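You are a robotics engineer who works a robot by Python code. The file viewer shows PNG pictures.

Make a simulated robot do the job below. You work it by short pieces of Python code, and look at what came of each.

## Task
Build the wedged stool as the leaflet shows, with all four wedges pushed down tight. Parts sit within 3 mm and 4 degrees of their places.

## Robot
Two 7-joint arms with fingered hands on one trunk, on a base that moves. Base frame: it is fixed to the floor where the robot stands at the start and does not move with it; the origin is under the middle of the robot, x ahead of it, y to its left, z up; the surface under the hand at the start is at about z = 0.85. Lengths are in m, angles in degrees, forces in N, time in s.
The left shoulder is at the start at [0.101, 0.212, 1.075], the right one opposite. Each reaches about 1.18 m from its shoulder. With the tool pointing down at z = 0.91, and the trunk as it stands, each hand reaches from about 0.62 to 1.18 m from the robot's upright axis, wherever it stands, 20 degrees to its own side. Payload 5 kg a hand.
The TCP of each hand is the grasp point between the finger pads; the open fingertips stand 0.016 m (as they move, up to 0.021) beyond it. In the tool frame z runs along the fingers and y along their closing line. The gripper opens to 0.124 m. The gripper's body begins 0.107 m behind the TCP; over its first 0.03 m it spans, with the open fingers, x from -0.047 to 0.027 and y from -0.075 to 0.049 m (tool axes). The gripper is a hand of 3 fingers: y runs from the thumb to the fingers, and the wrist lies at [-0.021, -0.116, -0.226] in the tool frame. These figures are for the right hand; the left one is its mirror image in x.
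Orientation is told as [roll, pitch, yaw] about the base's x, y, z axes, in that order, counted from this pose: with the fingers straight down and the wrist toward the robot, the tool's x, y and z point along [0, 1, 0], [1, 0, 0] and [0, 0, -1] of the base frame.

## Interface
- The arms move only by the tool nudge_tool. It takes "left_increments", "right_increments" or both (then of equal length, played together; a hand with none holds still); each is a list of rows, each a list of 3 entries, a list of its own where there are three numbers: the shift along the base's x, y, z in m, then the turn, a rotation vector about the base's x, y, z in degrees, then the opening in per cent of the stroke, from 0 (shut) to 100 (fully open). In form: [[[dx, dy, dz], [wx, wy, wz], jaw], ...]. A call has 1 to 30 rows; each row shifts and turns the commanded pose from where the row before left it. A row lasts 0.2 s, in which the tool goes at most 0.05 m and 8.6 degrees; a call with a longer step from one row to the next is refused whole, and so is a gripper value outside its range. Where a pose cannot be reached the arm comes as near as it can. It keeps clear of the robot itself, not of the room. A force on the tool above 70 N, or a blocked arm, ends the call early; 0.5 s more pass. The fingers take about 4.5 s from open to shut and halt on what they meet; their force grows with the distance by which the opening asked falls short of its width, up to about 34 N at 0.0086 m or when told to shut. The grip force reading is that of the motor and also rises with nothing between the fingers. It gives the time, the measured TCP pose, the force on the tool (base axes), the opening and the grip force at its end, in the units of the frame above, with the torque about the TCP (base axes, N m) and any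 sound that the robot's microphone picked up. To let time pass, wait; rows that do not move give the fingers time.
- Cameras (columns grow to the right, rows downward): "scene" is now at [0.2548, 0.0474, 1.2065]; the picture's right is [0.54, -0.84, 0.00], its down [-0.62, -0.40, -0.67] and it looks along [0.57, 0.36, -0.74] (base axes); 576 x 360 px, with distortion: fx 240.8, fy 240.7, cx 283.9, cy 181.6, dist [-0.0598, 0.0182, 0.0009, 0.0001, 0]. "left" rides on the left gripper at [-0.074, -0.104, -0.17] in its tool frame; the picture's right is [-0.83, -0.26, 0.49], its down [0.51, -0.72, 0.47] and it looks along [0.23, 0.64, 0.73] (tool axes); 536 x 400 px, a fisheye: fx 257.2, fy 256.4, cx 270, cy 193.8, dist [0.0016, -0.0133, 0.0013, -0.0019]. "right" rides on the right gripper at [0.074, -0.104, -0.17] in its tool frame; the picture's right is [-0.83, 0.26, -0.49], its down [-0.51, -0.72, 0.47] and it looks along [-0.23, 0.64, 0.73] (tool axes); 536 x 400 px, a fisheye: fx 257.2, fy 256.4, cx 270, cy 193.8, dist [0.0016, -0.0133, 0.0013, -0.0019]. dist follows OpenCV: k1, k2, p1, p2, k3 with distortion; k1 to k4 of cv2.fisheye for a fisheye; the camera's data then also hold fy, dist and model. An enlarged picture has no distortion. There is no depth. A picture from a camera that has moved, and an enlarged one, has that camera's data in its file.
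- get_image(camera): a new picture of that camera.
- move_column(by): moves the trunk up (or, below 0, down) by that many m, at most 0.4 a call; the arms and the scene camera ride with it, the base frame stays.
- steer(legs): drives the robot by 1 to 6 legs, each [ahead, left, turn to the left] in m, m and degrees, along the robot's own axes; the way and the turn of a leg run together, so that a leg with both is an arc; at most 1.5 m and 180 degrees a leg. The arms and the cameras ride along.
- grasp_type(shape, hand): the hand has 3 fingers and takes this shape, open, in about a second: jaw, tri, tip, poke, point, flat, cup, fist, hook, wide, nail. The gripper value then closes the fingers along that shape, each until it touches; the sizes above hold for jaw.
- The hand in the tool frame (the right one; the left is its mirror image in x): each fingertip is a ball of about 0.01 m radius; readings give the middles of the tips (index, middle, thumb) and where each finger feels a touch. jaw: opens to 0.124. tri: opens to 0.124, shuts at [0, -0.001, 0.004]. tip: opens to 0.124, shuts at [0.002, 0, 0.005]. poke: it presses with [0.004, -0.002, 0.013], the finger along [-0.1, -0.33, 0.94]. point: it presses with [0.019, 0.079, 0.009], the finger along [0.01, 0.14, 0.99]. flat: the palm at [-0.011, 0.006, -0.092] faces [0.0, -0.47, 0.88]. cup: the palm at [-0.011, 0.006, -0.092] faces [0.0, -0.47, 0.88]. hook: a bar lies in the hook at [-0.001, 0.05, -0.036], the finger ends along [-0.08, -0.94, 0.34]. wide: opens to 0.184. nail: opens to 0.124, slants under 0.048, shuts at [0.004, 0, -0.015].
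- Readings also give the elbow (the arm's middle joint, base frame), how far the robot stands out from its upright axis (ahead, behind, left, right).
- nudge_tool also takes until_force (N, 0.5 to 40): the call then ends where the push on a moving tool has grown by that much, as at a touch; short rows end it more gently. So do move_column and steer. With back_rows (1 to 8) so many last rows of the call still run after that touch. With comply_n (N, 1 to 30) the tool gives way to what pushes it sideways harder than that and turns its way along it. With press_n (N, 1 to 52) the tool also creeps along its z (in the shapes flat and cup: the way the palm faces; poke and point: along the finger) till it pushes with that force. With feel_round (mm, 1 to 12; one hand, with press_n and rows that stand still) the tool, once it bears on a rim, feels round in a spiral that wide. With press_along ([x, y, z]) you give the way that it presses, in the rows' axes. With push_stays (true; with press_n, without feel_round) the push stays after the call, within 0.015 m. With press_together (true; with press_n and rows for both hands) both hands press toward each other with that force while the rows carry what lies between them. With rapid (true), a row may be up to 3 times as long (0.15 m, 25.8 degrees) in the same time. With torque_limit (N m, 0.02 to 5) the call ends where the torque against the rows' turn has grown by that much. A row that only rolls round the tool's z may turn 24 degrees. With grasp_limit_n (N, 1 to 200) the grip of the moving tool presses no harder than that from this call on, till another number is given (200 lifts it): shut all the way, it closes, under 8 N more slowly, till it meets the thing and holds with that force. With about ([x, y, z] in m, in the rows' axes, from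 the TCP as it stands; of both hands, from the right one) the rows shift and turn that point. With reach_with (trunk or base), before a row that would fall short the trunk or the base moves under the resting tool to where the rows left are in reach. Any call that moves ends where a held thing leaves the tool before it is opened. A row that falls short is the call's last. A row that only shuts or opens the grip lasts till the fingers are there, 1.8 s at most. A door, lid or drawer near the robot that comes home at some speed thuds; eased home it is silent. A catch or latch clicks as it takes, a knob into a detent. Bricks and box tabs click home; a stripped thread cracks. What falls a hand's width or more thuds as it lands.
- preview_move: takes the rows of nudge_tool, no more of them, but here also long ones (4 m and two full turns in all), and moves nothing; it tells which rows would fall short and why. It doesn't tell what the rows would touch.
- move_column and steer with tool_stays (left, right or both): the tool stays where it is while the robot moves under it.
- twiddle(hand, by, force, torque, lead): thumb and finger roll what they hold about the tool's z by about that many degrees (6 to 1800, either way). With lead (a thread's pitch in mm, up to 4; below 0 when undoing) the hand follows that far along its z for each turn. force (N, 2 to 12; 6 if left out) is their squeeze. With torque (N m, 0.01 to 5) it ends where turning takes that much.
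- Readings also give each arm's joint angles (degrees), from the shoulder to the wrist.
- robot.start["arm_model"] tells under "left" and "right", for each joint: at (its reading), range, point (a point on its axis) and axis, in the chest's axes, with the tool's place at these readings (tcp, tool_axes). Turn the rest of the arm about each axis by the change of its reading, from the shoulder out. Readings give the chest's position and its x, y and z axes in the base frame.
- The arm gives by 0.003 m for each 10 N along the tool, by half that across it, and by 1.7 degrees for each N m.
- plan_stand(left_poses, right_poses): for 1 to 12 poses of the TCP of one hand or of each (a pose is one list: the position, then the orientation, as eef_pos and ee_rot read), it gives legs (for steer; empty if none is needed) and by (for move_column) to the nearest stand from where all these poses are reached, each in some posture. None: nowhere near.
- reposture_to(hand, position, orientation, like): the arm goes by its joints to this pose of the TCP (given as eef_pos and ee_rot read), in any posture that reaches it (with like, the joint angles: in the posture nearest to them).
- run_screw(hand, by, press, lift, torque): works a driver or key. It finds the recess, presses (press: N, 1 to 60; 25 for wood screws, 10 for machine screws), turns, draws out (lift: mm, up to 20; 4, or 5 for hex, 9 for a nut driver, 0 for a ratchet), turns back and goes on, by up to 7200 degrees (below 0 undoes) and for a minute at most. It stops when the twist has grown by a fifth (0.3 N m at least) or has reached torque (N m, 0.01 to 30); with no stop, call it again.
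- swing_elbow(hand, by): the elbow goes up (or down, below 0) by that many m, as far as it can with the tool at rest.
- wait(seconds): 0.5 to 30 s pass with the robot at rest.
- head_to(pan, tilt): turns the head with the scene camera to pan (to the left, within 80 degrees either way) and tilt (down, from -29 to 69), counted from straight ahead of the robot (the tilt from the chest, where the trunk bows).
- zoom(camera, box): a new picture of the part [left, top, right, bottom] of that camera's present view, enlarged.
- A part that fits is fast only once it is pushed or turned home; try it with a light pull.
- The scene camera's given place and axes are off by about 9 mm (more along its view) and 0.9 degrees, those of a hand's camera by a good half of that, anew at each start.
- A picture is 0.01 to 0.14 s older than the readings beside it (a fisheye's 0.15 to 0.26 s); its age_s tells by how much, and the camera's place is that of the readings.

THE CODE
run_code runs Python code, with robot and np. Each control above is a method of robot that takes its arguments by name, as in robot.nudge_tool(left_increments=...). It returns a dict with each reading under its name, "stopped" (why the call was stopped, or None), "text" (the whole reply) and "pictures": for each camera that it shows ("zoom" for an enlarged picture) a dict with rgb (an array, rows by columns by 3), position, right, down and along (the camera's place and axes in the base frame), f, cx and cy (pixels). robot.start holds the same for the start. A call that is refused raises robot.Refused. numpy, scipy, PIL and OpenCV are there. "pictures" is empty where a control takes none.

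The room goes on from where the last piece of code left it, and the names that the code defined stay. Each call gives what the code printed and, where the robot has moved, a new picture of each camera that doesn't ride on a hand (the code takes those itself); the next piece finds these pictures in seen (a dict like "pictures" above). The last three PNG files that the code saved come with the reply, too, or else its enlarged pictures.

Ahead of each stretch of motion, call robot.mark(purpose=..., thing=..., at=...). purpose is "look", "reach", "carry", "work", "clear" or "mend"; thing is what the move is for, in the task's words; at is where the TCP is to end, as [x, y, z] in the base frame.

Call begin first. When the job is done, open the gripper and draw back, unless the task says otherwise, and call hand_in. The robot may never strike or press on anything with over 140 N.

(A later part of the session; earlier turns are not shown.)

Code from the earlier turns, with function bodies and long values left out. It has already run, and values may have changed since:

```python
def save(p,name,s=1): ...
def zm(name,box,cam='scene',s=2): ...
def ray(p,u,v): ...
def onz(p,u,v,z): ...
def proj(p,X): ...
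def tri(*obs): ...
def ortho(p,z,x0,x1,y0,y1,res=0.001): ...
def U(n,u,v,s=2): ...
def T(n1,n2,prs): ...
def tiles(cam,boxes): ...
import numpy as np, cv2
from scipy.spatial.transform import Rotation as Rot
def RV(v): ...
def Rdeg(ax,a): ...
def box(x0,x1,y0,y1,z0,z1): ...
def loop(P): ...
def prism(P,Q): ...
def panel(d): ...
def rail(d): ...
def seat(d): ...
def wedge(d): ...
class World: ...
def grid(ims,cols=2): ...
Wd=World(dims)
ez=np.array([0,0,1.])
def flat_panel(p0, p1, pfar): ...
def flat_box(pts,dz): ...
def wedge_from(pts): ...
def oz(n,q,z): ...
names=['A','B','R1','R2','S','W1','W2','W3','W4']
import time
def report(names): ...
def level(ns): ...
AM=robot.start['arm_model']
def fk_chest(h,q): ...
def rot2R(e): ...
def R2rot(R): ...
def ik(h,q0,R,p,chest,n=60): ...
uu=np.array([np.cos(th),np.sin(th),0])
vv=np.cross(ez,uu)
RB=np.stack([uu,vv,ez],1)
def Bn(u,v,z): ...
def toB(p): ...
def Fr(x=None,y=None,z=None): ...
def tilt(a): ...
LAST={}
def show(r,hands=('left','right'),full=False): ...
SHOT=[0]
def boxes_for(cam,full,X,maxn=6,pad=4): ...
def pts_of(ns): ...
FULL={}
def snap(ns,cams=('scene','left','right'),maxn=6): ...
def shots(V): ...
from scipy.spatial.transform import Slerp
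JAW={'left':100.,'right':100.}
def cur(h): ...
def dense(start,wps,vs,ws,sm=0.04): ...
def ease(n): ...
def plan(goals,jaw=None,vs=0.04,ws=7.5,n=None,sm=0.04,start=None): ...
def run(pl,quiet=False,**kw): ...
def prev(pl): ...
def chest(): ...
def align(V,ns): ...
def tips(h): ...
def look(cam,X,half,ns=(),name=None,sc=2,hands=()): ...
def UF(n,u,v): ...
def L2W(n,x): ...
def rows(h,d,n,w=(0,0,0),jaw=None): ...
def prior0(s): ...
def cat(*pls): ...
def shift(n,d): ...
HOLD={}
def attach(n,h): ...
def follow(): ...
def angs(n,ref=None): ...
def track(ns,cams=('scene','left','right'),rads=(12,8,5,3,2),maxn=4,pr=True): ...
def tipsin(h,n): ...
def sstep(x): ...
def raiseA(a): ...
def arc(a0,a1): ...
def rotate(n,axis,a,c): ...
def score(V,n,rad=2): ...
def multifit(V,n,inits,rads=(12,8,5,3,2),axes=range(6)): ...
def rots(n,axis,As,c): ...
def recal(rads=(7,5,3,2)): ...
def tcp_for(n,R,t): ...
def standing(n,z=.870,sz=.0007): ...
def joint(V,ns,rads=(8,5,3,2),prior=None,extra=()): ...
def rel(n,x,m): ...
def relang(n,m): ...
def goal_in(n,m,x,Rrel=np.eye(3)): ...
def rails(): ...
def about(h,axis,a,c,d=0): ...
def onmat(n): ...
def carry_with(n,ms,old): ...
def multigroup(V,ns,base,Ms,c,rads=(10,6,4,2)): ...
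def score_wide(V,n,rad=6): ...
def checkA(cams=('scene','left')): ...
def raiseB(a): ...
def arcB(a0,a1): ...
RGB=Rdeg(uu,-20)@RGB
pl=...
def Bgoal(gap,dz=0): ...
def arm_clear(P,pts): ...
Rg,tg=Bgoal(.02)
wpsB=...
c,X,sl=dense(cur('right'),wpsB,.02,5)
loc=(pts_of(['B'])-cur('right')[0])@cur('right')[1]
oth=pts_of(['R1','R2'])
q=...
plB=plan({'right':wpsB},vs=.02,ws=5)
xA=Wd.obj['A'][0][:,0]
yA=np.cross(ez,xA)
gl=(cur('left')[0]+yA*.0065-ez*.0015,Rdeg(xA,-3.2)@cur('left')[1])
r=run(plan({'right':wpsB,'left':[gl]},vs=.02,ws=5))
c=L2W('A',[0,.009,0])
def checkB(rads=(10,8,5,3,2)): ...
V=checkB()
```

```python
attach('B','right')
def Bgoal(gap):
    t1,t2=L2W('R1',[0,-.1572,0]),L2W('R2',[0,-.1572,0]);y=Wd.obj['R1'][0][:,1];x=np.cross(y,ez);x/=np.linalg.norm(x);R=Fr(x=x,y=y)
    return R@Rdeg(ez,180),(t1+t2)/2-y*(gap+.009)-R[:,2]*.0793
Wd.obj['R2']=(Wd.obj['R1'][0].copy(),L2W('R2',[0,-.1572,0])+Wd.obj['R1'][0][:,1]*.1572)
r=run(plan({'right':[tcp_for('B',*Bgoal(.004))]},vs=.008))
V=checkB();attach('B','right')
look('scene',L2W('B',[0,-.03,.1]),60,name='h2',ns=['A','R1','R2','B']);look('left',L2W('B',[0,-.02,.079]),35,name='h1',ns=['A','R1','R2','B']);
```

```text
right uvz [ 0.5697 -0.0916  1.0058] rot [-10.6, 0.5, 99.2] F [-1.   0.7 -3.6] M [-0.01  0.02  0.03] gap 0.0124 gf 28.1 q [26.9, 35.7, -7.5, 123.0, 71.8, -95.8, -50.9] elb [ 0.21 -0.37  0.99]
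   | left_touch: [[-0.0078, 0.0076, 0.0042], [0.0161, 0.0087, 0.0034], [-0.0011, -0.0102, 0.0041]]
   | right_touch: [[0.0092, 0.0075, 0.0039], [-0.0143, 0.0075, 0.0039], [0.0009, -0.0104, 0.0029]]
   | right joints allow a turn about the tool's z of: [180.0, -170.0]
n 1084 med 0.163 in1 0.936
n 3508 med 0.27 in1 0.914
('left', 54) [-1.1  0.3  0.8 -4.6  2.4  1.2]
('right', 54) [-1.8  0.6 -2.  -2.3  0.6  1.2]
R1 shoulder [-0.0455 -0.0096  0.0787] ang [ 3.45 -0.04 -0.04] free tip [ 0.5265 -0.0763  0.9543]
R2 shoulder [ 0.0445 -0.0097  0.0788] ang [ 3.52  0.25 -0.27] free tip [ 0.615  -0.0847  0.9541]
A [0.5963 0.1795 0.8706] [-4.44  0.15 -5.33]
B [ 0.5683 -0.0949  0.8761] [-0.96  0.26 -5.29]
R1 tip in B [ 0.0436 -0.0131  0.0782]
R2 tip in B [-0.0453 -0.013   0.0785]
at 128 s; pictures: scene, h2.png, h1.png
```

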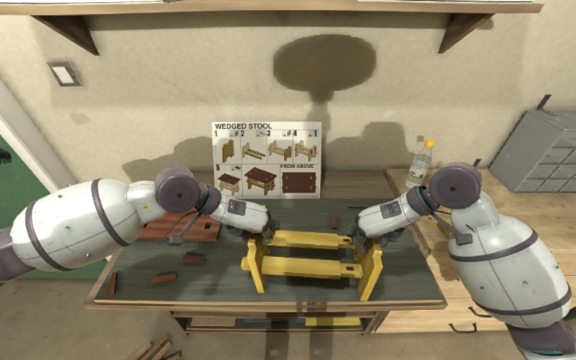

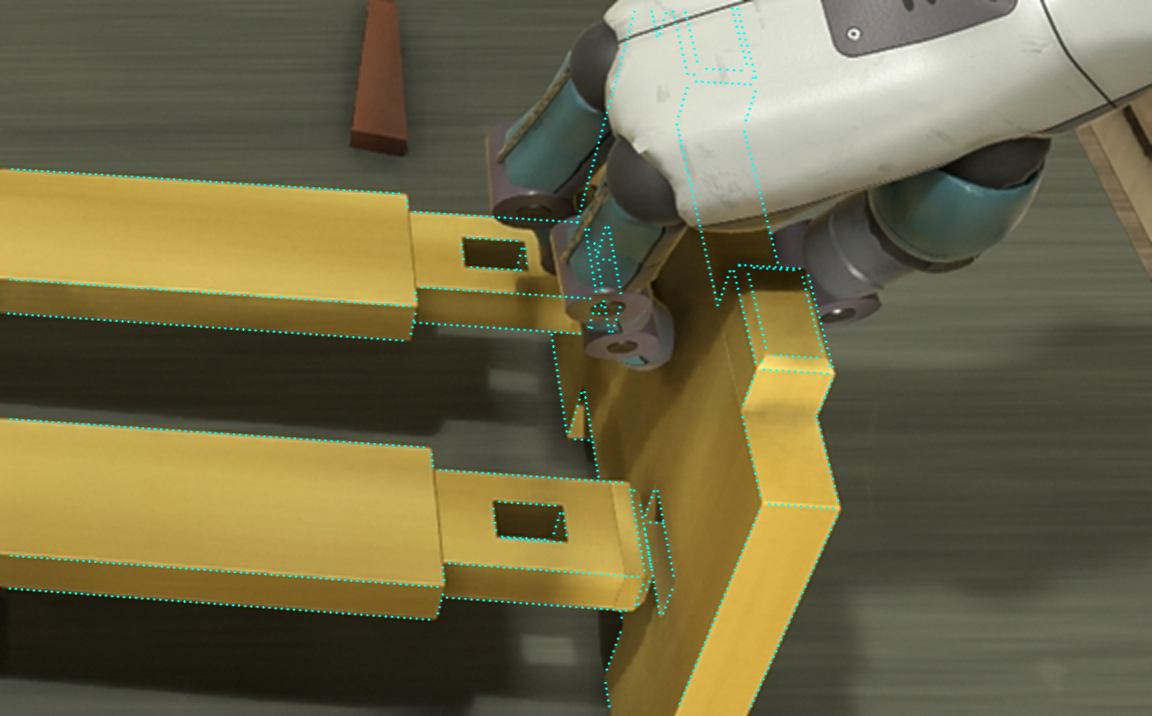

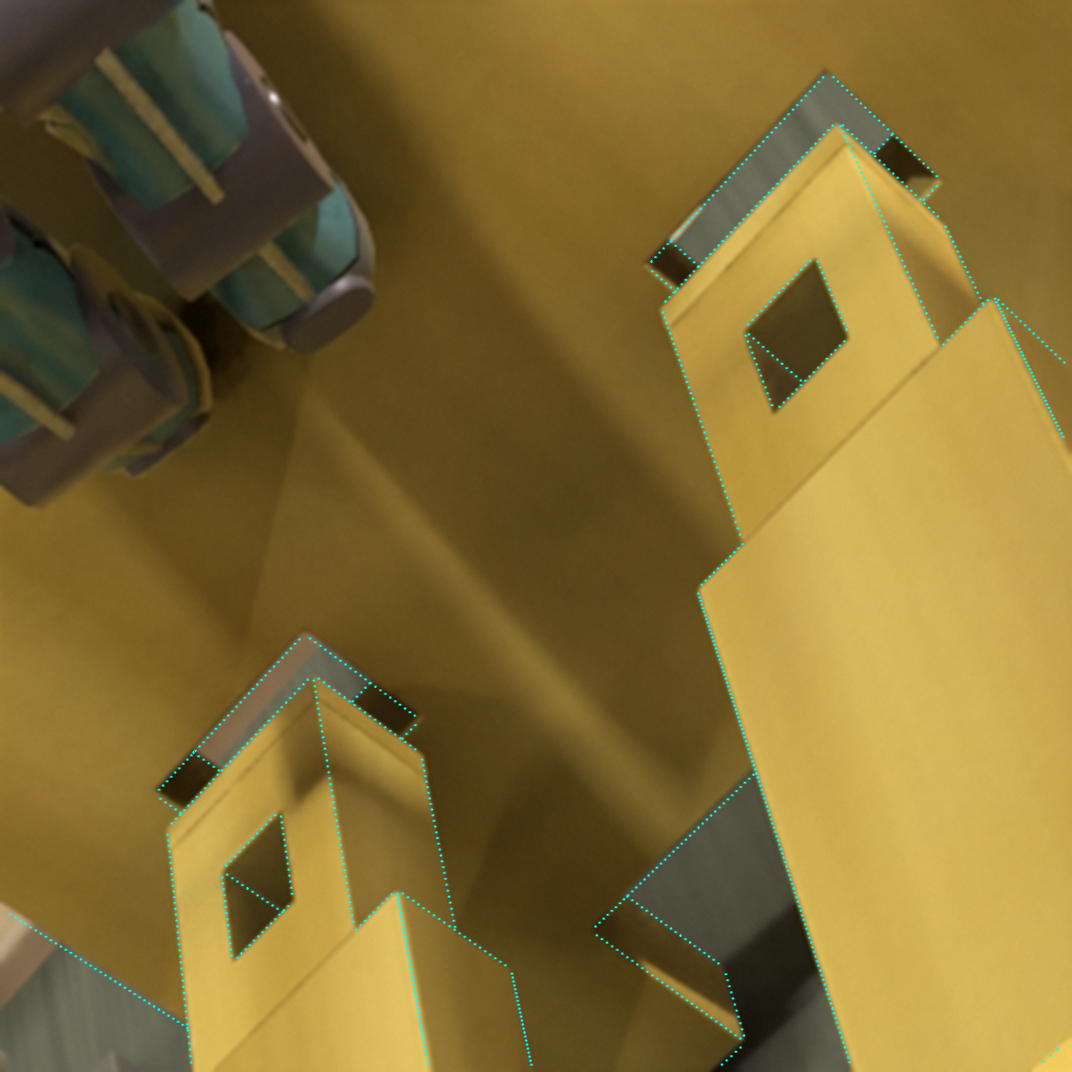

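```python
yr=Wd.obj['R1'][0][:,1]
robot.mark(purpose='work',thing='second end panel',at=(cur('right')[0]+yr*.06).tolist())
r=run(cat(rows('right',yr*.002+uu*.0008-ez*.0006,1),rows('right',yr*.008,4),rows('right',yr*.035,7)),until_force=6)
V=checkB();attach('B','right');show(r,['left'])
look('scene',L2W('A',[0,-.13,.1]),100,name='h2',ns=['A','R1','R2','B']);
```

```text
right uvz [ 0.5739 -0.0453  1.0057] rot [-10.5, 0.5, 99.2] F [-0.  -0.5 -2. ] M [-0.02 -0.02  0.05] gap 0.0127 gf 28.1 q [29.5, 32.3, -12.1, 123.3, 67.9, -95.9, -47.7] elb [ 0.23 -0.34  0.98]
   | left_touch: [[-0.007, 0.008, 0.0037], [0.0163, 0.0097, 0.0048], [-0.0007, -0.0101, 0.0044]]
   | right_touch: [[0.0092, 0.0086, 0.004], [-0.0152, 0.0066, 0.0047], [0.0012, -0.0096, 0.0031]]
   | right joints allow a turn about the tool's z of: [180.0, -180.0]
n 929 med 0.189 in1 0.929
n 3258 med 0.275 in1 0.916
('left', 55) [-1.   0.7  0.8 -2.1  2.   1.2]
('right', 55) [-1.8  0.4 -1.4  0.6  0.7 -0.1]
R1 shoulder [-0.0454 -0.0097  0.0785] ang [3.36 0.04 0.  ] free tip [ 0.5264 -0.0764  0.9548]
R2 shoulder [ 0.0461 -0.0073  0.0769] ang [ 2.72  0.76 -0.63] free tip [ 0.6148 -0.0824  0.956 ]
A [0.5963 0.1794 0.8708] [-4.47  0.14 -5.4 ]
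B [ 0.5743 -0.0497  0.8749] [-0.9  -0.01 -4.78]
R1 tip in B [0.0455 0.032  0.0794]
R2 tip in B [-0.0432  0.0307  0.0805]
left uvz [0.5982 0.1889 1.0021] rot [14.8, -9.2, -80.8] F [-2.1  0.4 10.4] M [ 0.17  0.06 -0.05] gap 0.0111 gf 27.9 q [64.1, 55.2, -66.0, 119.9, -93.6, 48.0, 136.2] elb [0.32 0.71 1.19]
   | left_touch: [[-0.007, 0.008, 0.0037], [0.0163, 0.0097, 0.0048], [-0.0007, -0.0101, 0.0044]]
   | right_touch: [[0.0092, 0.0086, 0.004], [-0.0152, 0.0066, 0.0047], [0.0012, -0.0096, 0.0031]]
   | right joints allow a turn about the tool's z of: [180.0, -180.0]
at 131 s; pictures: scene, h2.png
```

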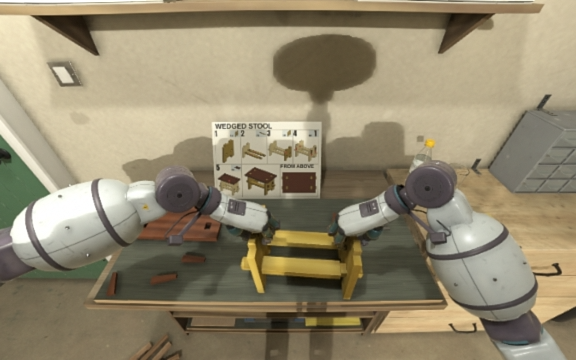

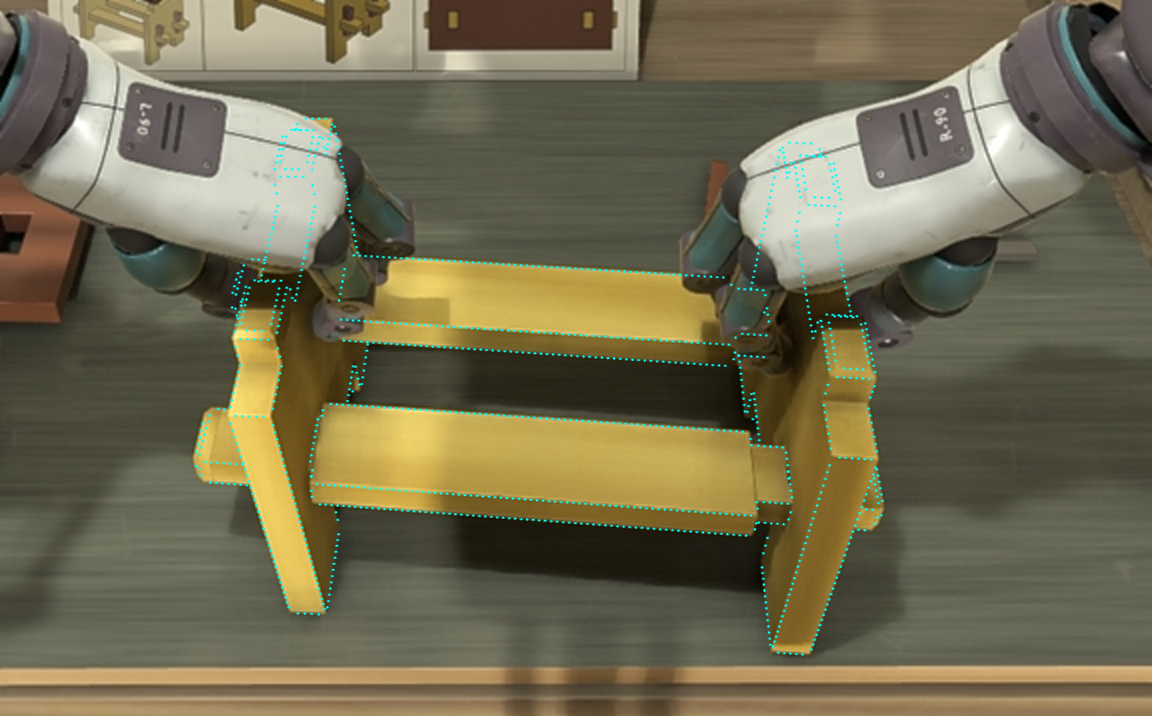

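```python
xA=Wd.obj['A'][0][:,0]
old={n:Wd.obj[n] for n in ('A','R1','R2')}
attach('A','left')
uc,vA=.600,.135
gl=tcp_for('A',RB,Bn(uc,vA,.8735));gl=(gl[0]+ez*.0035,Rdeg(uu,2.2)@gl[1])
gr=tcp_for('B',RB@Rdeg(ez,180),Bn(uc,vA-.2195-.003,.8735))
l0=cur('left');r0=cur('right')
robot.mark(purpose='carry',thing='frame of end panels and rails',at=gr[0].tolist())
pl=plan({'left':[(gl[0]-ez*.006,gl[1])],'right':[gr]},vs=.008,ws=1.2)
first=rows('left',ez*.006,2);first.update(rows('right',[0,0,0],2))
r=run(cat(first,pl))
follow()
for n,s in (('R1',-1),('R2',1)): Wd.obj[n]=(RB.copy(),Bn(uc+s*.045,vA-.11,.9525))
Wd.obj['A']=(RB.copy(),Bn(uc,vA,.8735));del HOLD['A']
FR=['A','R1','R2','B']
def frame_prior(s):
    o=[]
    for n,k in (('R1',-1),('R2',1)):
        a=rel(n,[0,.11,0],'A');b=rel(n,[0,-.11,0],'B');o+=[(a[0]-k*.045)/.0003,(a[2]-.079)/.0003,(b[0]+k*.045)/.0003,(b[2]-.079)/.0003]
    return np.array(o)
def checkF(cams=('left','right'),rads=(14,10,8,5,3,2),stand=False):
    pr=(lambda s:np.r_[frame_prior(s),onmat('A')(s),onmat('B')(s)]) if stand else frame_prior
    V=snap(FR,('scene',),maxn=6)
    Wd.fit([(V,names)],[('obj',n) for n in FR],rads=rads,prior=pr)
    if cams:
        SHOT[0]-=1;V+=snap(FR,cams,maxn=7)
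        for c in cams: Wd.fit([([p for p in V if p['cam']==c],FR)],[('shot',(c,SHOT[0]))],rads=(14,10,6,4),verbose=False)
        joint(V,FR,rads=(8,6,4,3,2),prior=pr)
    print('A',toB(Wd.obj['A'][1]),angs('A'))
    print('B',toB(Wd.obj['B'][1]),np.round(np.degrees(Rot.from_matrix(RB.T@Wd.obj['B'][0]@Rdeg(ez,180)).as_rotvec()),2))
    for n in ('R1','R2'): print(n,'shoulder gaps mm',np.round([-(rel(n,[0,.1007,0],'A')[1]+.009)*1000,-(rel(n,[0,-.1007,0],'B')[1]+.009)*1000],1))
    return V
V=checkF()
look('scene',L2W('A',[0,-.11,.1]),100,name='h2',ns=FR);
```

```text
left uvz [0.602  0.134  1.0043] rot [14.6, -3.2, -75.2] F [ 0.7  0.9 -4.2] M [ 0.09  0.04 -0.02] gap 0.0105 gf 28.0 q [68.1, 47.1, -69.2, 121.5, -110.5, 54.9, 156.6] elb [0.37 0.66 1.18]
right uvz [ 0.6025 -0.0854  1.0038] rot [-10.7, 0.0, 103.6] F [-0.  -0.5 -2.9] M [-0.02  0.01  0.04] gap 0.0127 gf 27.8 q [31.4, 34.7, -10.3, 117.4, 73.5, -96.3, -56.1] elb [ 0.24 -0.36  1.  ]
   | left_touch: [[-0.0057, 0.0065, 0.004], [0.0157, 0.0079, 0.004], [-0.0005, -0.0112, 0.0041]]
   | right_touch: [[0.0089, 0.0087, 0.0031], [-0.0149, 0.0077, 0.0045], [0.0013, -0.01, 0.0022]]
   | left joints allow a turn about the tool's z of: [290.0, -10.0]
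   | right joints allow a turn about the tool's z of: [190.0, -160.0]
n 850 med 0.237 in1 0.931
n 3501 med 0.256 in1 0.918
('left', 56) [-0.9 -0.5 -0.6 -0.6  3.4  1.5]
('right', 56) [-1.   0.2 -0.  -2.7  1.4  0.4]
A [0.6035 0.1331 0.871 ] [-1.1  -0.45  2.8 ]
B [ 0.6029 -0.0895  0.8724] [-0.66 -0.43 -0.09]
R1 shoulder gaps mm [1.2 0.3]
R2 shoulder gaps mm [1.2 4.8]
at 134 s; pictures: scene, h2.png
```

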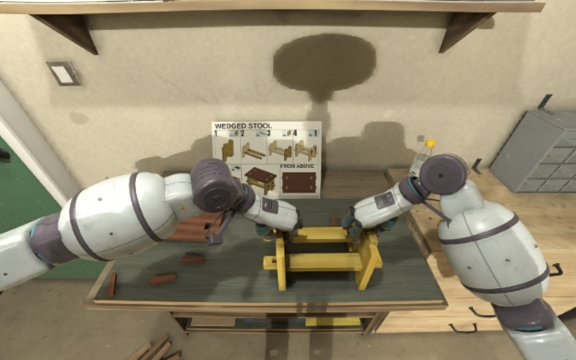

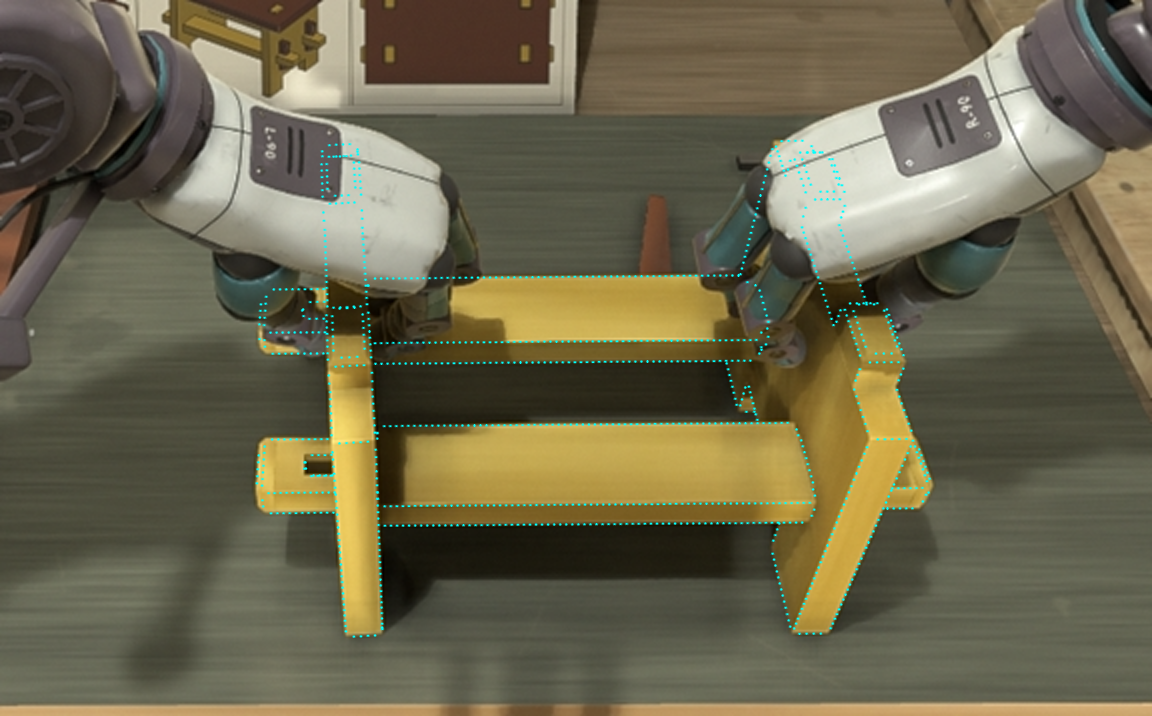

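```python
robot.mark(purpose='work',thing='second end panel',at=(cur('right')[0]+Bn(0,.004,-.003)).tolist())
pl=rows('left',Bn(0,-.0025,.001),6,w=-2.8*ez+1.3*uu+.4*vv);pl.update(rows('right',Bn(0,.004,0),6,w=.6*uu+.4*vv))
r=run(pl)
rotate('A',ez,-2.8,Wd.obj['A'][1]);follow()
V=checkF()
```

```text
left uvz [0.6026 0.1322 1.0041] rot [14.4, -1.7, -77.8] F [-0.5  2.6 -3.9] M [ 0.05 -0.   -0.01] gap 0.0104 gf 28.2 q [69.1, 46.3, -69.6, 120.8, -108.5, 56.6, 153.8] elb [0.38 0.65 1.18]
right uvz [ 0.6018 -0.0825  1.0032] rot [-10.2, -0.7, 104.0] F [ 0.3 -3.6 -3.8] M [-0.05 -0.02 -0.07] gap 0.0127 gf 27.6 q [31.6, 34.4, -10.3, 117.0, 74.3, -96.4, -56.2] elb [ 0.24 -0.36  1.  ]
   | left_touch: [[-0.0061, 0.0074, 0.0035], [0.0148, 0.0077, 0.0043], [0.0015, -0.0109, 0.0037]]
   | right_touch: [[0.0091, 0.0078, 0.0039], [-0.0147, 0.0071, 0.0043], [0.0018, -0.0104, 0.0028]]
   | left joints allow a turn about the tool's z of: [290.0, -50.0]
   | right joints allow a turn about the tool's z of: [190.0, -160.0]
n 850 med 0.225 in1 0.931
n 3304 med 0.252 in1 0.917
('left', 57) [-0.1  0.2 -0.  -3.6 -1.   0.2]
('right', 57) [-1.   0.7 -1.1  0.7 -1.9 -2.3]
A [0.6033 0.1363 0.8714] [ 0.97 -0.07 -0.06]
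B [ 0.6023 -0.0862  0.8718] [-0.74 -0.13 -0.12]
R1 shoulder gaps mm [0.2 0.4]
R2 shoulder gaps mm [0.3 0.4]
at 136 s; pictures: scene, 854_zoom.png, 855_zoom.png, 856_zoom.png
```

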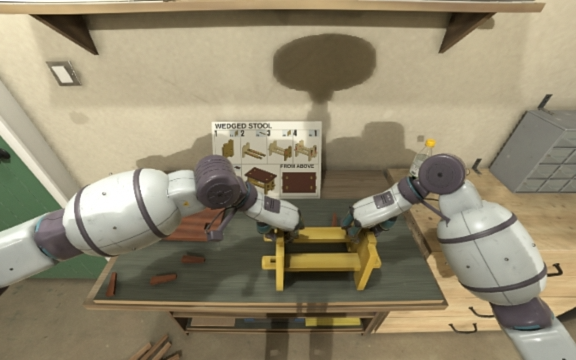

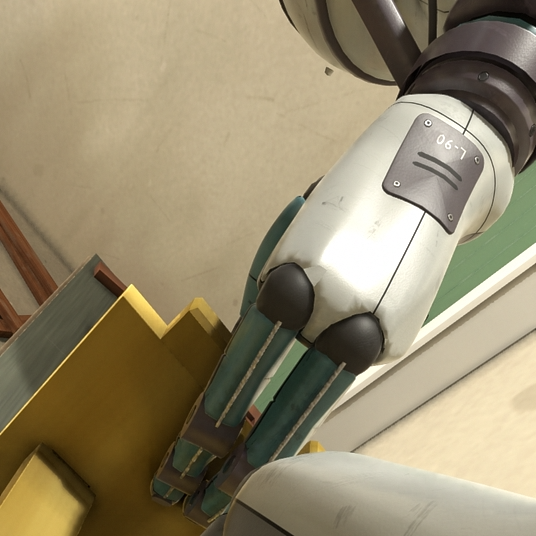

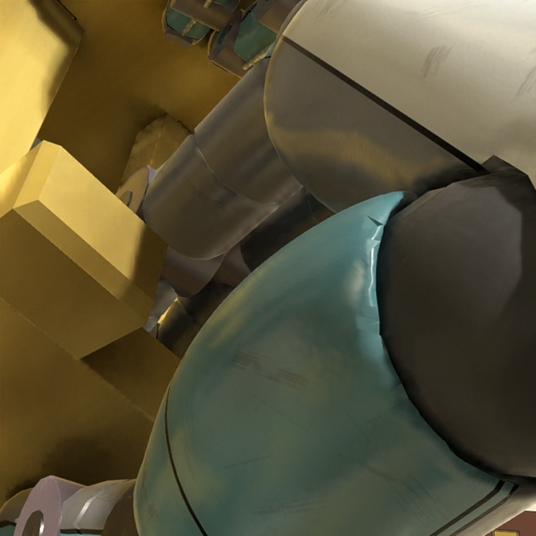

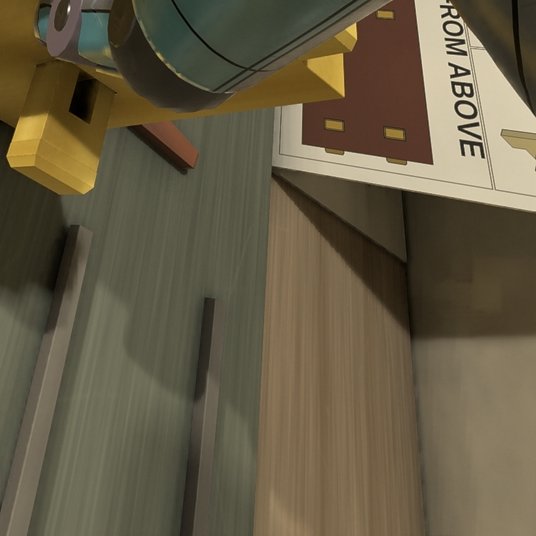

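```python
pl=rows('left',Bn(0,.0012,0),2,w=-.7*uu);pl.update(rows('right',Bn(0,-.0008,0),2,w=.5*uu))
p2=rows('left',Bn(0,0,-.003),3);p2.update(rows('right',Bn(0,0,-.0032),3))
robot.mark(purpose='carry',thing='frame of end panels and rails',at=(cur('right')[0]-ez*.002).tolist())
r=run(cat(pl,p2));HOLD.clear()
V=checkF(stand=True)
look('scene',L2W('A',[0,-.11,.1]),100,name='h2',ns=FR);
```

```text
left uvz [0.6014 0.1348 1.0031] rot [14.4, -2.2, -77.8] F [-0.3  0.7 -1.9] M [0.08 0.   0.  ] gap 0.0104 gf 27.9 q [68.7, 46.5, -69.4, 120.6, -108.1, 55.9, 153.2] elb [0.38 0.66 1.18]
right uvz [ 0.6036 -0.0823  1.0011] rot [-10.1, -1.1, 104.0] F [ 0.  -1.6 -3.4] M [-0.03 -0.05 -0.03] gap 0.0127 gf 27.6 q [31.3, 34.4, -10.2, 116.7, 74.5, -96.0, -56.7] elb [ 0.24 -0.36  1.  ]
   | left_touch: [[-0.0064, 0.0064, 0.0038], [0.015, 0.0074, 0.0037], [0.0012, -0.0105, 0.0035]]
   | right_touch: [[0.0096, 0.0077, 0.0037], [-0.0148, 0.0068, 0.0039], [0.0016, -0.009, 0.0031]]
   | left joints allow a turn about the tool's z of: [290.0, -50.0]
   | right joints allow a turn about the tool's z of: [190.0, -160.0]
n 821 med 0.204 in1 0.956
n 3271 med 0.273 in1 0.914
('left', 58) [-0.3 -0.2  0.4 -3.2  2.5  1.6]
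('right', 58) [-1.4  0.8 -1.5 -1.5  1.8  1. ]
A [0.6029 0.1355 0.87  ] [ 0.23 -0.06  0.01]
B [ 0.6023 -0.0846  0.8703] [-0.02 -0.05  0.02]
R1 shoulder gaps mm [0.1 0.2]
R2 shoulder gaps mm [0.1 0.2]
at 137 s; pictures: scene, h2.png
```

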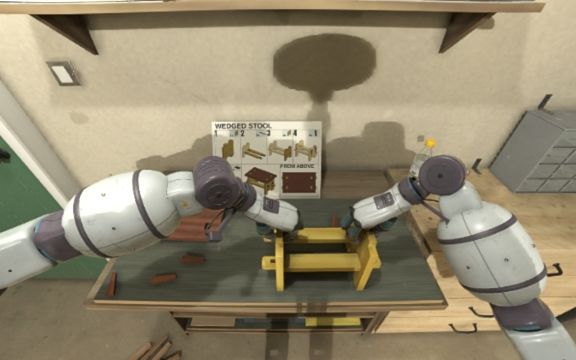

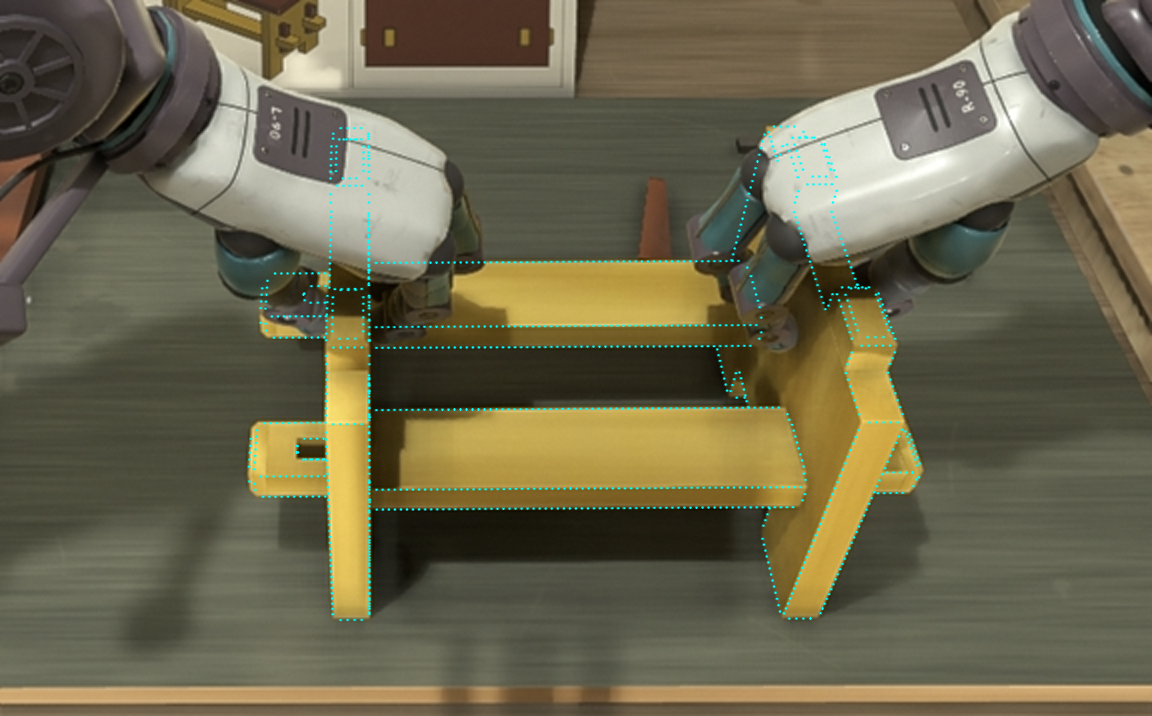

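```python
HS=np.array([[0,-.02,.003,.011],[0,-.03,-.021,.014],[.003,-.04,-.062,.016],[.004,-.04,-.095,.022],[.002,.015,.005,.01],[.006,.03,-.014,.013],[.01,.04,-.04,.014],[.017,.035,-.088,.015],[-.015,.035,-.04,.014],[-.014,.005,-.035,.012],[-.013,-.004,-.06,.01],[-.02,.04,-.088,.015],[-.008,.01,-.11,.032],[-.012,-.03,-.13,.035],[-.021,-.07,-.165,.04],[-.021,-.116,-.226,.069],[.078,-.11,-.178,.02],[.04,-.09,-.172,.01]])
def spheres(h,p,R,P):
    S=HS.copy()
    if h=='left': S[:,0]*=-1
    S[:,:3]=S[:,:3]@R.T+p;w=P[5];d=(P[4]-w)/np.linalg.norm(P[4]-w)
    F=[np.r_[w+d*s,rad] for s,rad in [(.06,.055),(.12,.075),(.17,.09),(.22,.08),(.3,.05),(.37,.06)]]+[np.r_[P[3],.085],np.r_[(P[3]+P[1])/2,.08]]
    return np.r_[S,np.array(F)]
def ss(a,b): return (np.linalg.norm(a[:,None,:3]-b[None,:,:3],axis=2)-a[:,None,3]-b[None,:,3])
def env_clear(S,pts):
    d=(np.linalg.norm(S[:,None,:3]-pts[None],axis=2).min(1)-S[:,3]);b=S[:,:3]@RB
    tab=np.hypot(np.maximum(.47-b[:,0],0),np.maximum(b[:,2]-.87,0))-S[:,3]
    lf=np.hypot(np.maximum((.895-b[:,0])*.873+(b[:,2]-.85)*.487,0),np.maximum(abs(b[:,1]-.19)-.21,0))-S[:,3]
    body=np.hypot(b[:,0]-.04,np.maximum(abs(b[:,1]-.12)-.06,0))-.15-S[:,3];body[-2:]=9
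    return d,tab,lf,body
def grel(h,side,zw=.022):   # giver tool pose in wedge frame; side: head toward index or middle
    sx=(1 if h=='right' else -1)*(1 if side=='index' else -1);R=Fr(x=sx*ez,z=np.array([1.,0,0]))
    return np.array([.008,.0066,zw]),R
def trel(h,phi=42,y=.011,zw=.060):
    a=np.radians(phi);R=Fr(y=np.array([1. if h=='left' else -1.,0,0]),z=-np.array([0,np.sin(a),np.cos(a)]))
    return np.array([0,y,zw])-R@np.array([0,-.002,.004]),R
def inW(Rw,tw,pr): return tw+Rw@pr[0],Rw@pr[1]
QN={'left':[50,55,-65,120,20,-55,90],'right':[60,55,-70,120,35,-65,60]}
def ikm(h,R,p,seeds):
    best=None
    for q0 in seeds:
        q,e,P=ik(h,q0,R,p,chest(),25)
        if best is None or e<best[1]-1e-4: best=(q,e,P)
        if e<1e-3: break
    return best
def rdist(a,b): return np.degrees(np.linalg.norm(Rot.from_matrix(a@b.T).as_rotvec()))
fp=pts_of(FR)[::3]
def slotpose(side,k):  # seated wedge pose
    n='A' if side=='left' else 'B';R=Wd.obj[n][0];return R,L2W(n,[k*.045*(1 if n=='A' else -1),.009,.088-.044])
def search(wn,G,side,T,pos,N=500):
    pg0,Rg0=inW(*Wd.obj[wn],grel(G,side));pt1,Rt1=inW(*slotpose(T,1),trel(T));res=[]
    Rs=Rot.random(6000,random_state=1).as_matrix();cost=np.array([np.hypot(rdist(R@grel(G,side)[1],Rg0),rdist(R@trel(T)[1],Rt1)) for R in Rs])
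    for i in np.argsort(cost)[:N]:
        Rw=Rs[i];tw=pos-Rw@np.array([0,.008,.04]);Ss={};ok=True;qs={};m=0
        for h,pr in ((G,grel(G,side)),(T,trel(T))):
            p,R=inW(Rw,tw,pr);q,e,P=ikm(h,R,p,[QN[h]]);rg=np.array(AM[h]['range'])
            if e>2e-3: ok=False;break
            Ss[h]=spheres(h,p,R,P);qs[h]=q;m=max(m,abs((q-rg.mean(1))/(rg[:,1]-rg[:,0])*2).max())
        if not ok: continue
        cl=ss(Ss[G][12:],Ss[T][12:]).min();ec=min(np.min(env_clear(Ss[h],fp)) for h in Ss)
        res.append((cost[i]+1500*max(0,.05-cl)+1500*max(0,.04-ec)+300*max(0,m-.85),cost[i],cl,ec,m,Rw,qs))
    res.sort(key=lambda x:x[0])
    for x in res[:3]: print(wn,np.round(x[:5],3),np.round(toB(x[5].T),2).tolist(),{h:np.round(q).astype(int).tolist() for h,q in x[6].items()})
    return res
t0=time.time()
r4=search('W4','right','index','left',Bn(.68,.15,1.16),60);r1=search('W1','right','index','left',Bn(.68,.25,1.12),60)
r3=search('W3','left','index','right',Bn(.62,.15,1.16),60);r2=search('W2','left','middle','right',Bn(.65,.15,1.16),60);print(time.time()-t0)
for wn,G,side in (('W4','right','index'),('W1','right','index'),('W2','right','index'),('W2','left','middle'),('W3','left','index')):
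    p,R=inW(*Wd.obj[wn],grel(G,side));q,e,P=ikm(G,R,p,[QN[G]]);print(wn,G,R2rot(R),np.round(q),round(e,3),[round(float(x[4:].min()),3) for x in env_clear(spheres(G,p,R,P),fp)])
```

```text
W4 [125.262 125.262   0.055   0.057   0.841] [[0.68, 0.25, -0.69], [-0.7, -0.04, -0.71], [-0.2, 0.97, 0.15]] {'right': [59, 38, -65, 133, -14, -73, 78], 'left': [12, 13, -14, 133, 16, -46, 141]}
W4 [125.746 125.746   0.055   0.052   0.833] [[0.66, 0.32, -0.68], [-0.74, 0.4, -0.54], [0.1, 0.86, 0.5]] {'right': [54, 31, -62, 132, -17, -89, 95], 'left': [32, 39, -26, 132, 37, -59, 142]}
W4 [126.092 126.092   0.055   0.048   0.827] [[0.71, 0.28, -0.65], [-0.7, 0.41, -0.58], [0.1, 0.87, 0.49]] {'right': [53, 30, -62, 132, -23, -89, 94], 'left': [31, 40, -26, 131, 37, -53, 140]}
W1 [82.974 82.974  0.055  0.041  0.836] [[0.64, 0.47, -0.61], [-0.69, 0.7, -0.19], [0.34, 0.55, 0.77]] {'right': [47, 13, -60, 122, -23, -96, 113], 'left': [54, 61, -43, 125, 61, -63, 127]}
W1 [83.305 83.305  0.055  0.051  0.819] [[0.59, 0.46, -0.66], [-0.76, 0.59, -0.27], [0.27, 0.66, 0.7]] {'right': [50, 16, -62, 123, -19, -94, 108], 'left': [47, 61, -38, 127, 57, -59, 135]}
W1 [86.681 86.681  0.055  0.042  0.778] [[0.79, 0.45, -0.42], [-0.55, 0.82, -0.18], [0.26, 0.37, 0.89]] {'right': [38, 8, -58, 119, -42, -89, 122], 'left': [56, 61, -46, 126, 56, -61, 116]}
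W3 [66.758 66.758  0.108  0.056  0.809] [[-0.61, -0.14, -0.78], [0.32, -0.94, -0.09], [-0.73, -0.3, 0.62]] {'left': [83, 41, -69, 95, 119, -77, -7], 'right': [36, 49, -43, 130, 1, -11, 81]}
W3 [67.744 67.744  0.108  0.071  0.817] [[-0.61, -0.28, -0.74], [0.37, -0.93, 0.05], [-0.7, -0.24, 0.67]] {'left': [79, 43, -66, 96, 123, -72, -11], 'right': [48, 54, -52, 131, 17, -14, 69]}
W3 [70.379 70.379  0.108  0.072  0.839] [[-0.79, -0.34, -0.51], [0.34, -0.93, 0.11], [-0.52, -0.09, 0.85]] {'left': [71, 38, -60, 88, 134, -79, -12], 'right': [61, 54, -57, 133, 39, -34, 63]}
W2 [100.499  89.877   0.093   0.067   0.885] [[-0.44, 0.01, -0.9], [-0.73, -0.58, 0.35], [-0.52, 0.81, 0.27]] {'left': [114, 24, -101, 101, 89, -102, 105], 'right': [52, 20, -74, 129, -56, -98, 60]}
W2 [100.899  87.176   0.091   0.068   0.896] [[-0.38, 0.25, -0.89], [-0.78, -0.6, 0.17], [-0.49, 0.76, 0.42]] {'left': [121, 16, -112, 100, 90, -103, 105], 'right': [47, 17, -70, 127, -63, -99, 70]}
W2 [101.001  88.013   0.074   0.058   0.893] [[-0.63, 0.01, -0.78], [-0.66, -0.53, 0.52], [-0.41, 0.85, 0.34]] {'left': [113, 23, -102, 94, 98, -103, 94], 'right': [50, 14, -66, 129, -47, -103, 47]}
6.245114088058472
W4 right [ 0.0003 -0.0001 87.9093] [ 73.  43. -77.  79. 100. -53. -53.] 0.0 [0.033, -0.01, 0.094, 0.411]
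W1 right [ 0.0007 -0.0001  4.295 ] [ 61.  -0. -82.  92.  12. -99.  89.] 0.0 [-0.027, -0.01, 0.222, 0.205]
W2 right [ 0.001   0.0001 20.094 ] [ 60.  -4. -85.  93.  12. -93.  80.] 0.0 [0.017, -0.01, 0.284, 0.173]
W2 left [ 0.001   0.0001 20.094 ] [ 47.  75. -70. 128.  21. -60.  79.] 0.0 [0.204, -0.01, 0.28, 0.266]
W3 left [ -0.0005  -0.0001 -63.107 ] [ 65.  82. -82.  95. 125. -50. -85.] 0.0 [0.383, -0.01, 0.352, 0.45]
at 137 s; pictures: none, as the robot has not moved
```

```python
def swing_scan(h,p,R,q0):
    q,e,P=ik(h,q0,R,p,chest(),30);Rc,pc=chest();out=[];rg=np.array(AM[h]['range'])
    for sg in (1,-1):
        qq=q.copy();nprev=None
        for k in range(40):
            Rk,pk,Pk,A=fk_chest(h,qq);J=np.vstack([np.cross(A,pk-Pk).T,0.3*A.T]);n=np.linalg.svd(J)[2][-1]
            n*=np.sign(n@nprev) if nprev is not None else sg*np.sign(n[0]);nprev=n;qq=qq+n*6
            for it in range(3):
                Rk,pk,Pk,A=fk_chest(h,qq);J=np.vstack([np.cross(A,pk-Pk).T,0.3*A.T]);qq=qq+np.degrees(np.linalg.pinv(J)@np.r_[Rc.T@(p-pc)-pk,.3*Rot.from_matrix(Rc.T@R@Rk.T).as_rotvec()])
            if (qq<rg[:,0]).any() or (qq>rg[:,1]).any(): break
            if k%4==0: Pw=Pk@Rc.T+pc;out.append((Pw[3][2],np.round(toB(Pw[3]),2),np.round(qq),round(float(env_clear(spheres(h,p,R,Pw),fp)[0][12:].min()),3)))
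    for o in sorted(out,key=lambda x:x[0]): print('  ',*o[1:])
for wn in ('W1','W2','W4'):
    print(wn);swing_scan('right',*inW(*Wd.obj[wn],grel('right','index')),QN['right'])
print('seat');swing_scan('right',Bn(.775,.32,.895),tilt(15),QN['right'])
```

```text
W1
   [0.23 0.07 0.94] [ 29. -16. -47.  92. -29. -93.  50.] 0.084
   [0.3  0.01 0.95] [ 38.  -9. -57.  92. -16. -98.  62.] 0.047
   [ 0.37 -0.03  0.99] [  48.   -4.  -68.   92.   -3. -100.   74.] 0.009
   [ 0.43 -0.05  1.04] [ 59.  -1. -79.  92.  10. -99.  86.] -0.024
   [ 0.46 -0.06  1.08] [ 65.   0. -85.  92.  16. -98.  92.] -0.027
   [ 0.5  -0.06  1.15] [ 76.  -0. -97.  92.  28. -93. 104.] -0.013
   [ 0.53 -0.03  1.23] [  88.   -3. -109.   92.   40.  -86.  114.] 0.026
   [0.54 0.01 1.32] [  99.   -8. -121.   92.   50.  -77.  124.] 0.066
   [0.52 0.06 1.4 ] [ 109.  -16. -132.   92.   60.  -66.  132.] 0.106
W2
   [0.19 0.09 0.93] [ 24. -19. -51.  93. -27. -88.  40.] 0.141
   [0.27 0.04 0.94] [ 35. -12. -61.  93. -15. -93.  52.] 0.099
   [0.35 0.   0.98] [ 46.  -7. -72.  93.  -3. -95.  65.] 0.056
   [ 0.42 -0.02  1.04] [ 58.  -5. -83.  93.   9. -94.  78.] 0.024
   [ 0.45 -0.02  1.07] [ 64.  -4. -88.  93.  15. -93.  84.] 0.009
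   [ 0.49 -0.02  1.15] [  76.   -5. -100.   93.   27.  -88.   96.] 0.022
   [0.52 0.01 1.24] [  88.   -8. -111.   93.   38.  -81.  107.] 0.055
   [0.53 0.05 1.32] [  99.  -14. -122.   93.   47.  -72.  118.] 0.104
   [0.5  0.11 1.4 ] [ 110.  -22. -132.   93.   56.  -60.  127.] 0.145
W4
   [ 0.35 -0.14  0.97] [  43.    5.    4.   79.   39. -101.  -70.] -0.022
   [ 0.36 -0.06  0.98] [  44.   -5.   17.   79.   25. -107.  -79.] -0.051
   [ 0.34 -0.21  0.98] [ 43.  15.  -9.  79.  53. -93. -63.] 0.009
   [0.38 0.   1.  ] [  48.  -13.   29.   79.   11. -110.  -89.] -0.078
   [ 0.35 -0.28  1.02] [ 46.  25. -23.  79.  65. -84. -57.] 0.033
   [0.4  0.05 1.04] [  53.  -21.   42.   79.   -4. -110. -100.] -0.088
   [ 0.36 -0.33  1.06] [ 52.  33. -39.  79.  76. -74. -53.] 0.033
   [ 0.38 -0.37  1.12] [ 60.  39. -55.  79.  87. -64. -52.] 0.033
   [ 0.39 -0.39  1.17] [ 70.  43. -72.  79.  97. -55. -52.] 0.033
   [ 0.4 -0.4  1.2] [ 75.  44. -80.  79. 102. -51. -53.] 0.033
   [ 0.42 -0.4   1.25] [ 85.  44. -97.  79. 113. -44. -56.] 0.033
   [ 0.44 -0.39  1.3 ] [  94.   42. -112.   79.  127.  -37.  -62.] 0.033
   [ 0.46 -0.37  1.34] [ 102.   39. -126.   79.  142.  -32.  -71.] 0.033
   [ 0.48 -0.35  1.38] [ 107.   35. -137.   79.  158.  -29.  -82.] 0.033
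seat
   [0.3  0.03 0.96] [ 37. -13. -27.  86.  -7. -76.  34.] -0.062
   [ 0.35 -0.04  0.97] [ 44.  -3. -40.  86.   3. -76.  48.] -0.083
   [ 0.4  -0.1   1.01] [ 52.   5. -53.  86.  12. -74.  60.] -0.071
   [ 0.45 -0.15  1.07] [ 62.  10. -68.  86.  21. -71.  73.] -0.042
   [ 0.47 -0.16  1.1 ] [ 67.  12. -75.  86.  25. -68.  79.] -0.03
   [ 0.51 -0.17  1.18] [ 79.  14. -90.  86.  32. -63.  90.] -0.012
   [ 0.53 -0.16  1.25] [  90.   12. -106.   86.   38.  -56.  101.] 0.01
   [ 0.55 -0.12  1.33] [ 100.    8. -120.   86.   43.  -48.  113.] 0.033
   [ 0.55 -0.07  1.4 ] [ 109.    1. -134.   86.   46.  -39.  126.] 0.041
   [ 0.53 -0.01  1.45] [ 117.   -8. -147.   86.   46.  -30.  140.] 0.041
at 137 s; pictures: none, as the robot has not moved
```

```python
def both(a,b): a=dict(a);a.update(b);return a
robot.mark(purpose='clear',thing='frame of end panels and rails',at=(cur('right')[0]+ez*.1).tolist())
pl=cat(both(rows('left',Bn(0,0,-.0005),1,jaw=33),rows('right',Bn(0,-.0003,-.001),1,jaw=33)),both(rows('left',[0,0,0],1,jaw=33),rows('right',[0,0,0],1,jaw=33)))
r=run(pl,quiet=True);print(r['left_finger_gap'],r['right_finger_gap'])
r=run(plan({'left':[(cur('left')[0]+ez*.11,None)],'right':[(cur('right')[0]+ez*.10+uu*.02,None)]}),quiet=True)
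pg,Rg=inW(*Wd.obj['W4'],grel('right','index'))
robot.mark(purpose='reach',thing='first wedge',at=pg.tolist())
r=robot.swing_elbow(hand='right',by=.2);show(r,['right'])
HO4=(r4[1][5],Bn(.68,.15,1.16)-r4[1][5]@np.array([0,.008,.04]))
pt,Rt=inW(*HO4,trel('left'))
pl=plan({'right':[(Bn(.76,-.06,1.09),Rg),(pg+ez*.075,Rg)],'left':[(Bn(.6,.24,1.17),Slerp([0,1],Rot.from_matrix([cur('left')[1],Rt]))(.4).as_matrix()),(pt-Rt[:,2]*.09,Rt)]});prev(pl)
print(toB(pt-Rt[:,2]*.09),toB(Rt.T))
```

```text
0.0173 0.0196
right uvz [ 0.6222 -0.0826  1.0995] rot [-10.1, -1.2, 104.0] F [-0.4 -0.3  0. ] M [-0.03 -0.03  0.  ] gap 0.0394 gf 0.0 q [72.1, 63.4, -59.2, 116.1, 100.9, -65.4, -49.5] elb [ 0.29 -0.51  1.26]
25 rows: every row is in reach
left fingertips at the last pose, as now bent (base frame): [[0.599, 0.4, 1.156], [0.585, 0.392, 1.138], [0.558, 0.37, 1.191]]
right fingertips at the last pose, as now bent (base frame): [[0.766, 0.141, 0.936], [0.79, 0.14, 0.936], [0.773, 0.079, 0.937]]
[0.6417 0.2543 1.1682] [[-0.6182 -0.2759 -0.736 ]
 [ 0.6647  0.3162 -0.6769]
 [ 0.4195 -0.9077 -0.0121]]
at 142 s; pictures: scene
```

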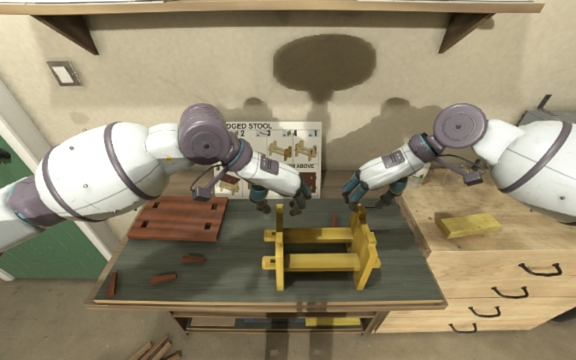

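```python
pl=plan({'right':[(Bn(.76,-.06,1.09),Rg),(pg+ez*.06,Rg)],'left':[(Bn(.6,.24,1.17),Slerp([0,1],Rot.from_matrix([cur('left')[1],Rt]))(.4).as_matrix()),(pt-Rt[:,2]*.12,Rt)]})
r=run(pl)
r=robot.grasp_type(shape='nail',hand='right');LAST.update(r);JAW['right']=100;print(r['right_fingertips'])
V=checkF(cams=(),stand=True)
V=track(['W4'],('right',));print(tipsin('right','W4'))
save(FULL['right'],'h3.png',1.5)
```

```text
right uvz [ 0.7801 -0.0568  0.9262] rot [-0.2, 0.2, 87.7] F [ 0.1 -0.  -0.2] M [-0.06  0.   -0.02] gap 0.0394 gf 0.0 q [69.4, 43.9, -65.5, 83.6, 93.7, -61.2, -47.5] elb [ 0.39 -0.4   1.18]
left uvz [0.6317 0.2813 1.1696] rot [-88.9, 42.5, 38.0] F [-1.3 -0.3 -0.3] M [ 0.01 -0.   -0.01] gap 0.041 gf 0.1 q [54.3, 77.7, -59.0, 136.2, 30.9, -28.6, 172.7] elb [0.18 0.79 1.28]
   | left joints allow a turn about the tool's z of: [360.0, -130.0]
   | right joints allow a turn about the tool's z of: [200.0, -130.0]
[[0.0013, 0.0684, 0.004], [-0.0136, -0.0052, -0.053], [0.0019, -0.071, 0.002]]
n 1021 med 0.18 in1 0.958
A [0.6025 0.1352 0.87  ] [-0.01  0.    0.08]
B [ 0.6027 -0.085   0.8697] [-0.06 -0.12  0.04]
R1 shoulder gaps mm [0.2 0.4]
R2 shoulder gaps mm [0.1 0.6]
n 185 med 0.118 in1 0.973
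W4 uvz [ 0.8027 -0.0535  0.8742] moved mm [ 0.1  2.5 -0.7] deg [0.07 0.3  0.14] abs [-119.33   14.98  119.98]
[[-0.0481 -0.0599  0.0222]
 [-0.1053  0.0138  0.0084]
 [-0.0501  0.0795  0.0239]]
at 151 s; pictures: scene, h3.png
```

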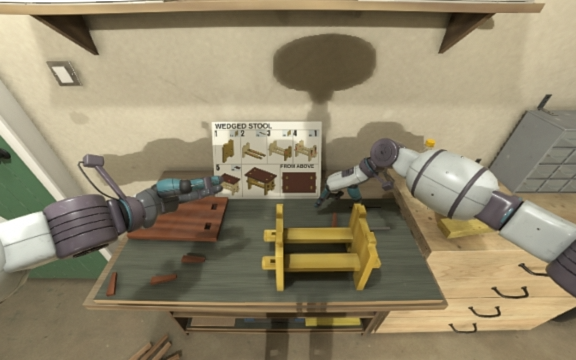

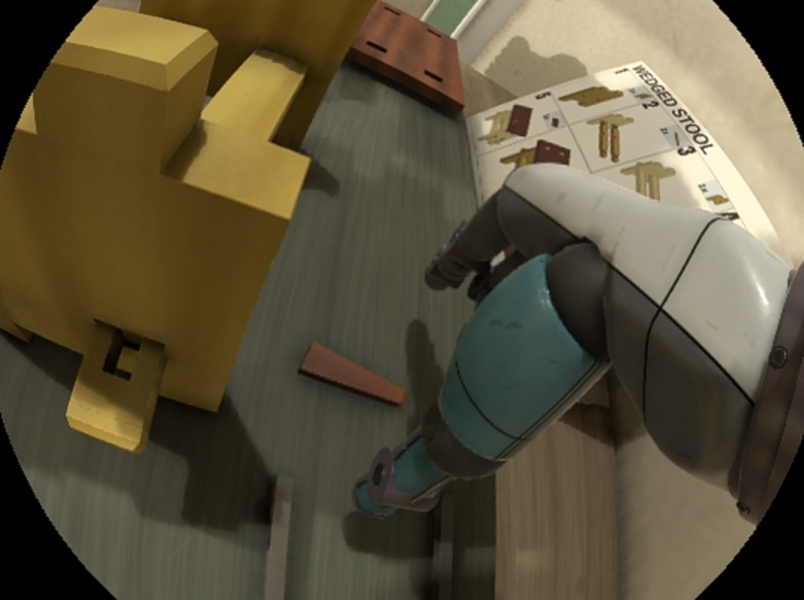

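```python
r=run(cat(rows('right',Bn(-.003,.002,-.02),10,jaw=20),rows('right',[0,0,0],1,jaw=20)));print(r['right_fingertips'])
V=track(['W4'],('right',));print(tipsin('right','W4'))
look('right',cur('right')[0],70,name='h2',ns=['W4'],hands=['right']);look('scene',cur('right')[0]+ez*.01,30,name='h1',hands=['right']);
```

```text
right uvz [ 0.7767 -0.0548  0.9068] rot [-0.2, 0.0, 87.7] F [-0.1  0.5 -1. ] M [ 0.03 -0.01 -0.04] gap 0.0241 gf 0.1 q [68.0, 43.4, -65.6, 82.9, 93.1, -60.0, -48.3] elb [ 0.39 -0.4   1.17]
   | right joints allow a turn about the tool's z of: [200.0, -130.0]
[[0.0049, 0.0209, -0.014], [-0.0124, -0.0046, -0.0575], [0.0026, -0.0216, -0.0165]]
n 185 med 0.054 in1 1.0
W4 uvz [ 0.8033 -0.054   0.8746] moved mm [ 0.7 -0.5  0.4] deg [-0.07 -0.35 -0.14] abs [-119.64   15.15  119.53]
[[-0.0462 -0.0135  0.0305]
 [-0.0897  0.012   0.0134]
 [-0.0487  0.029   0.0283]]
at 156 s; pictures: scene, h2.png, h1.png
```

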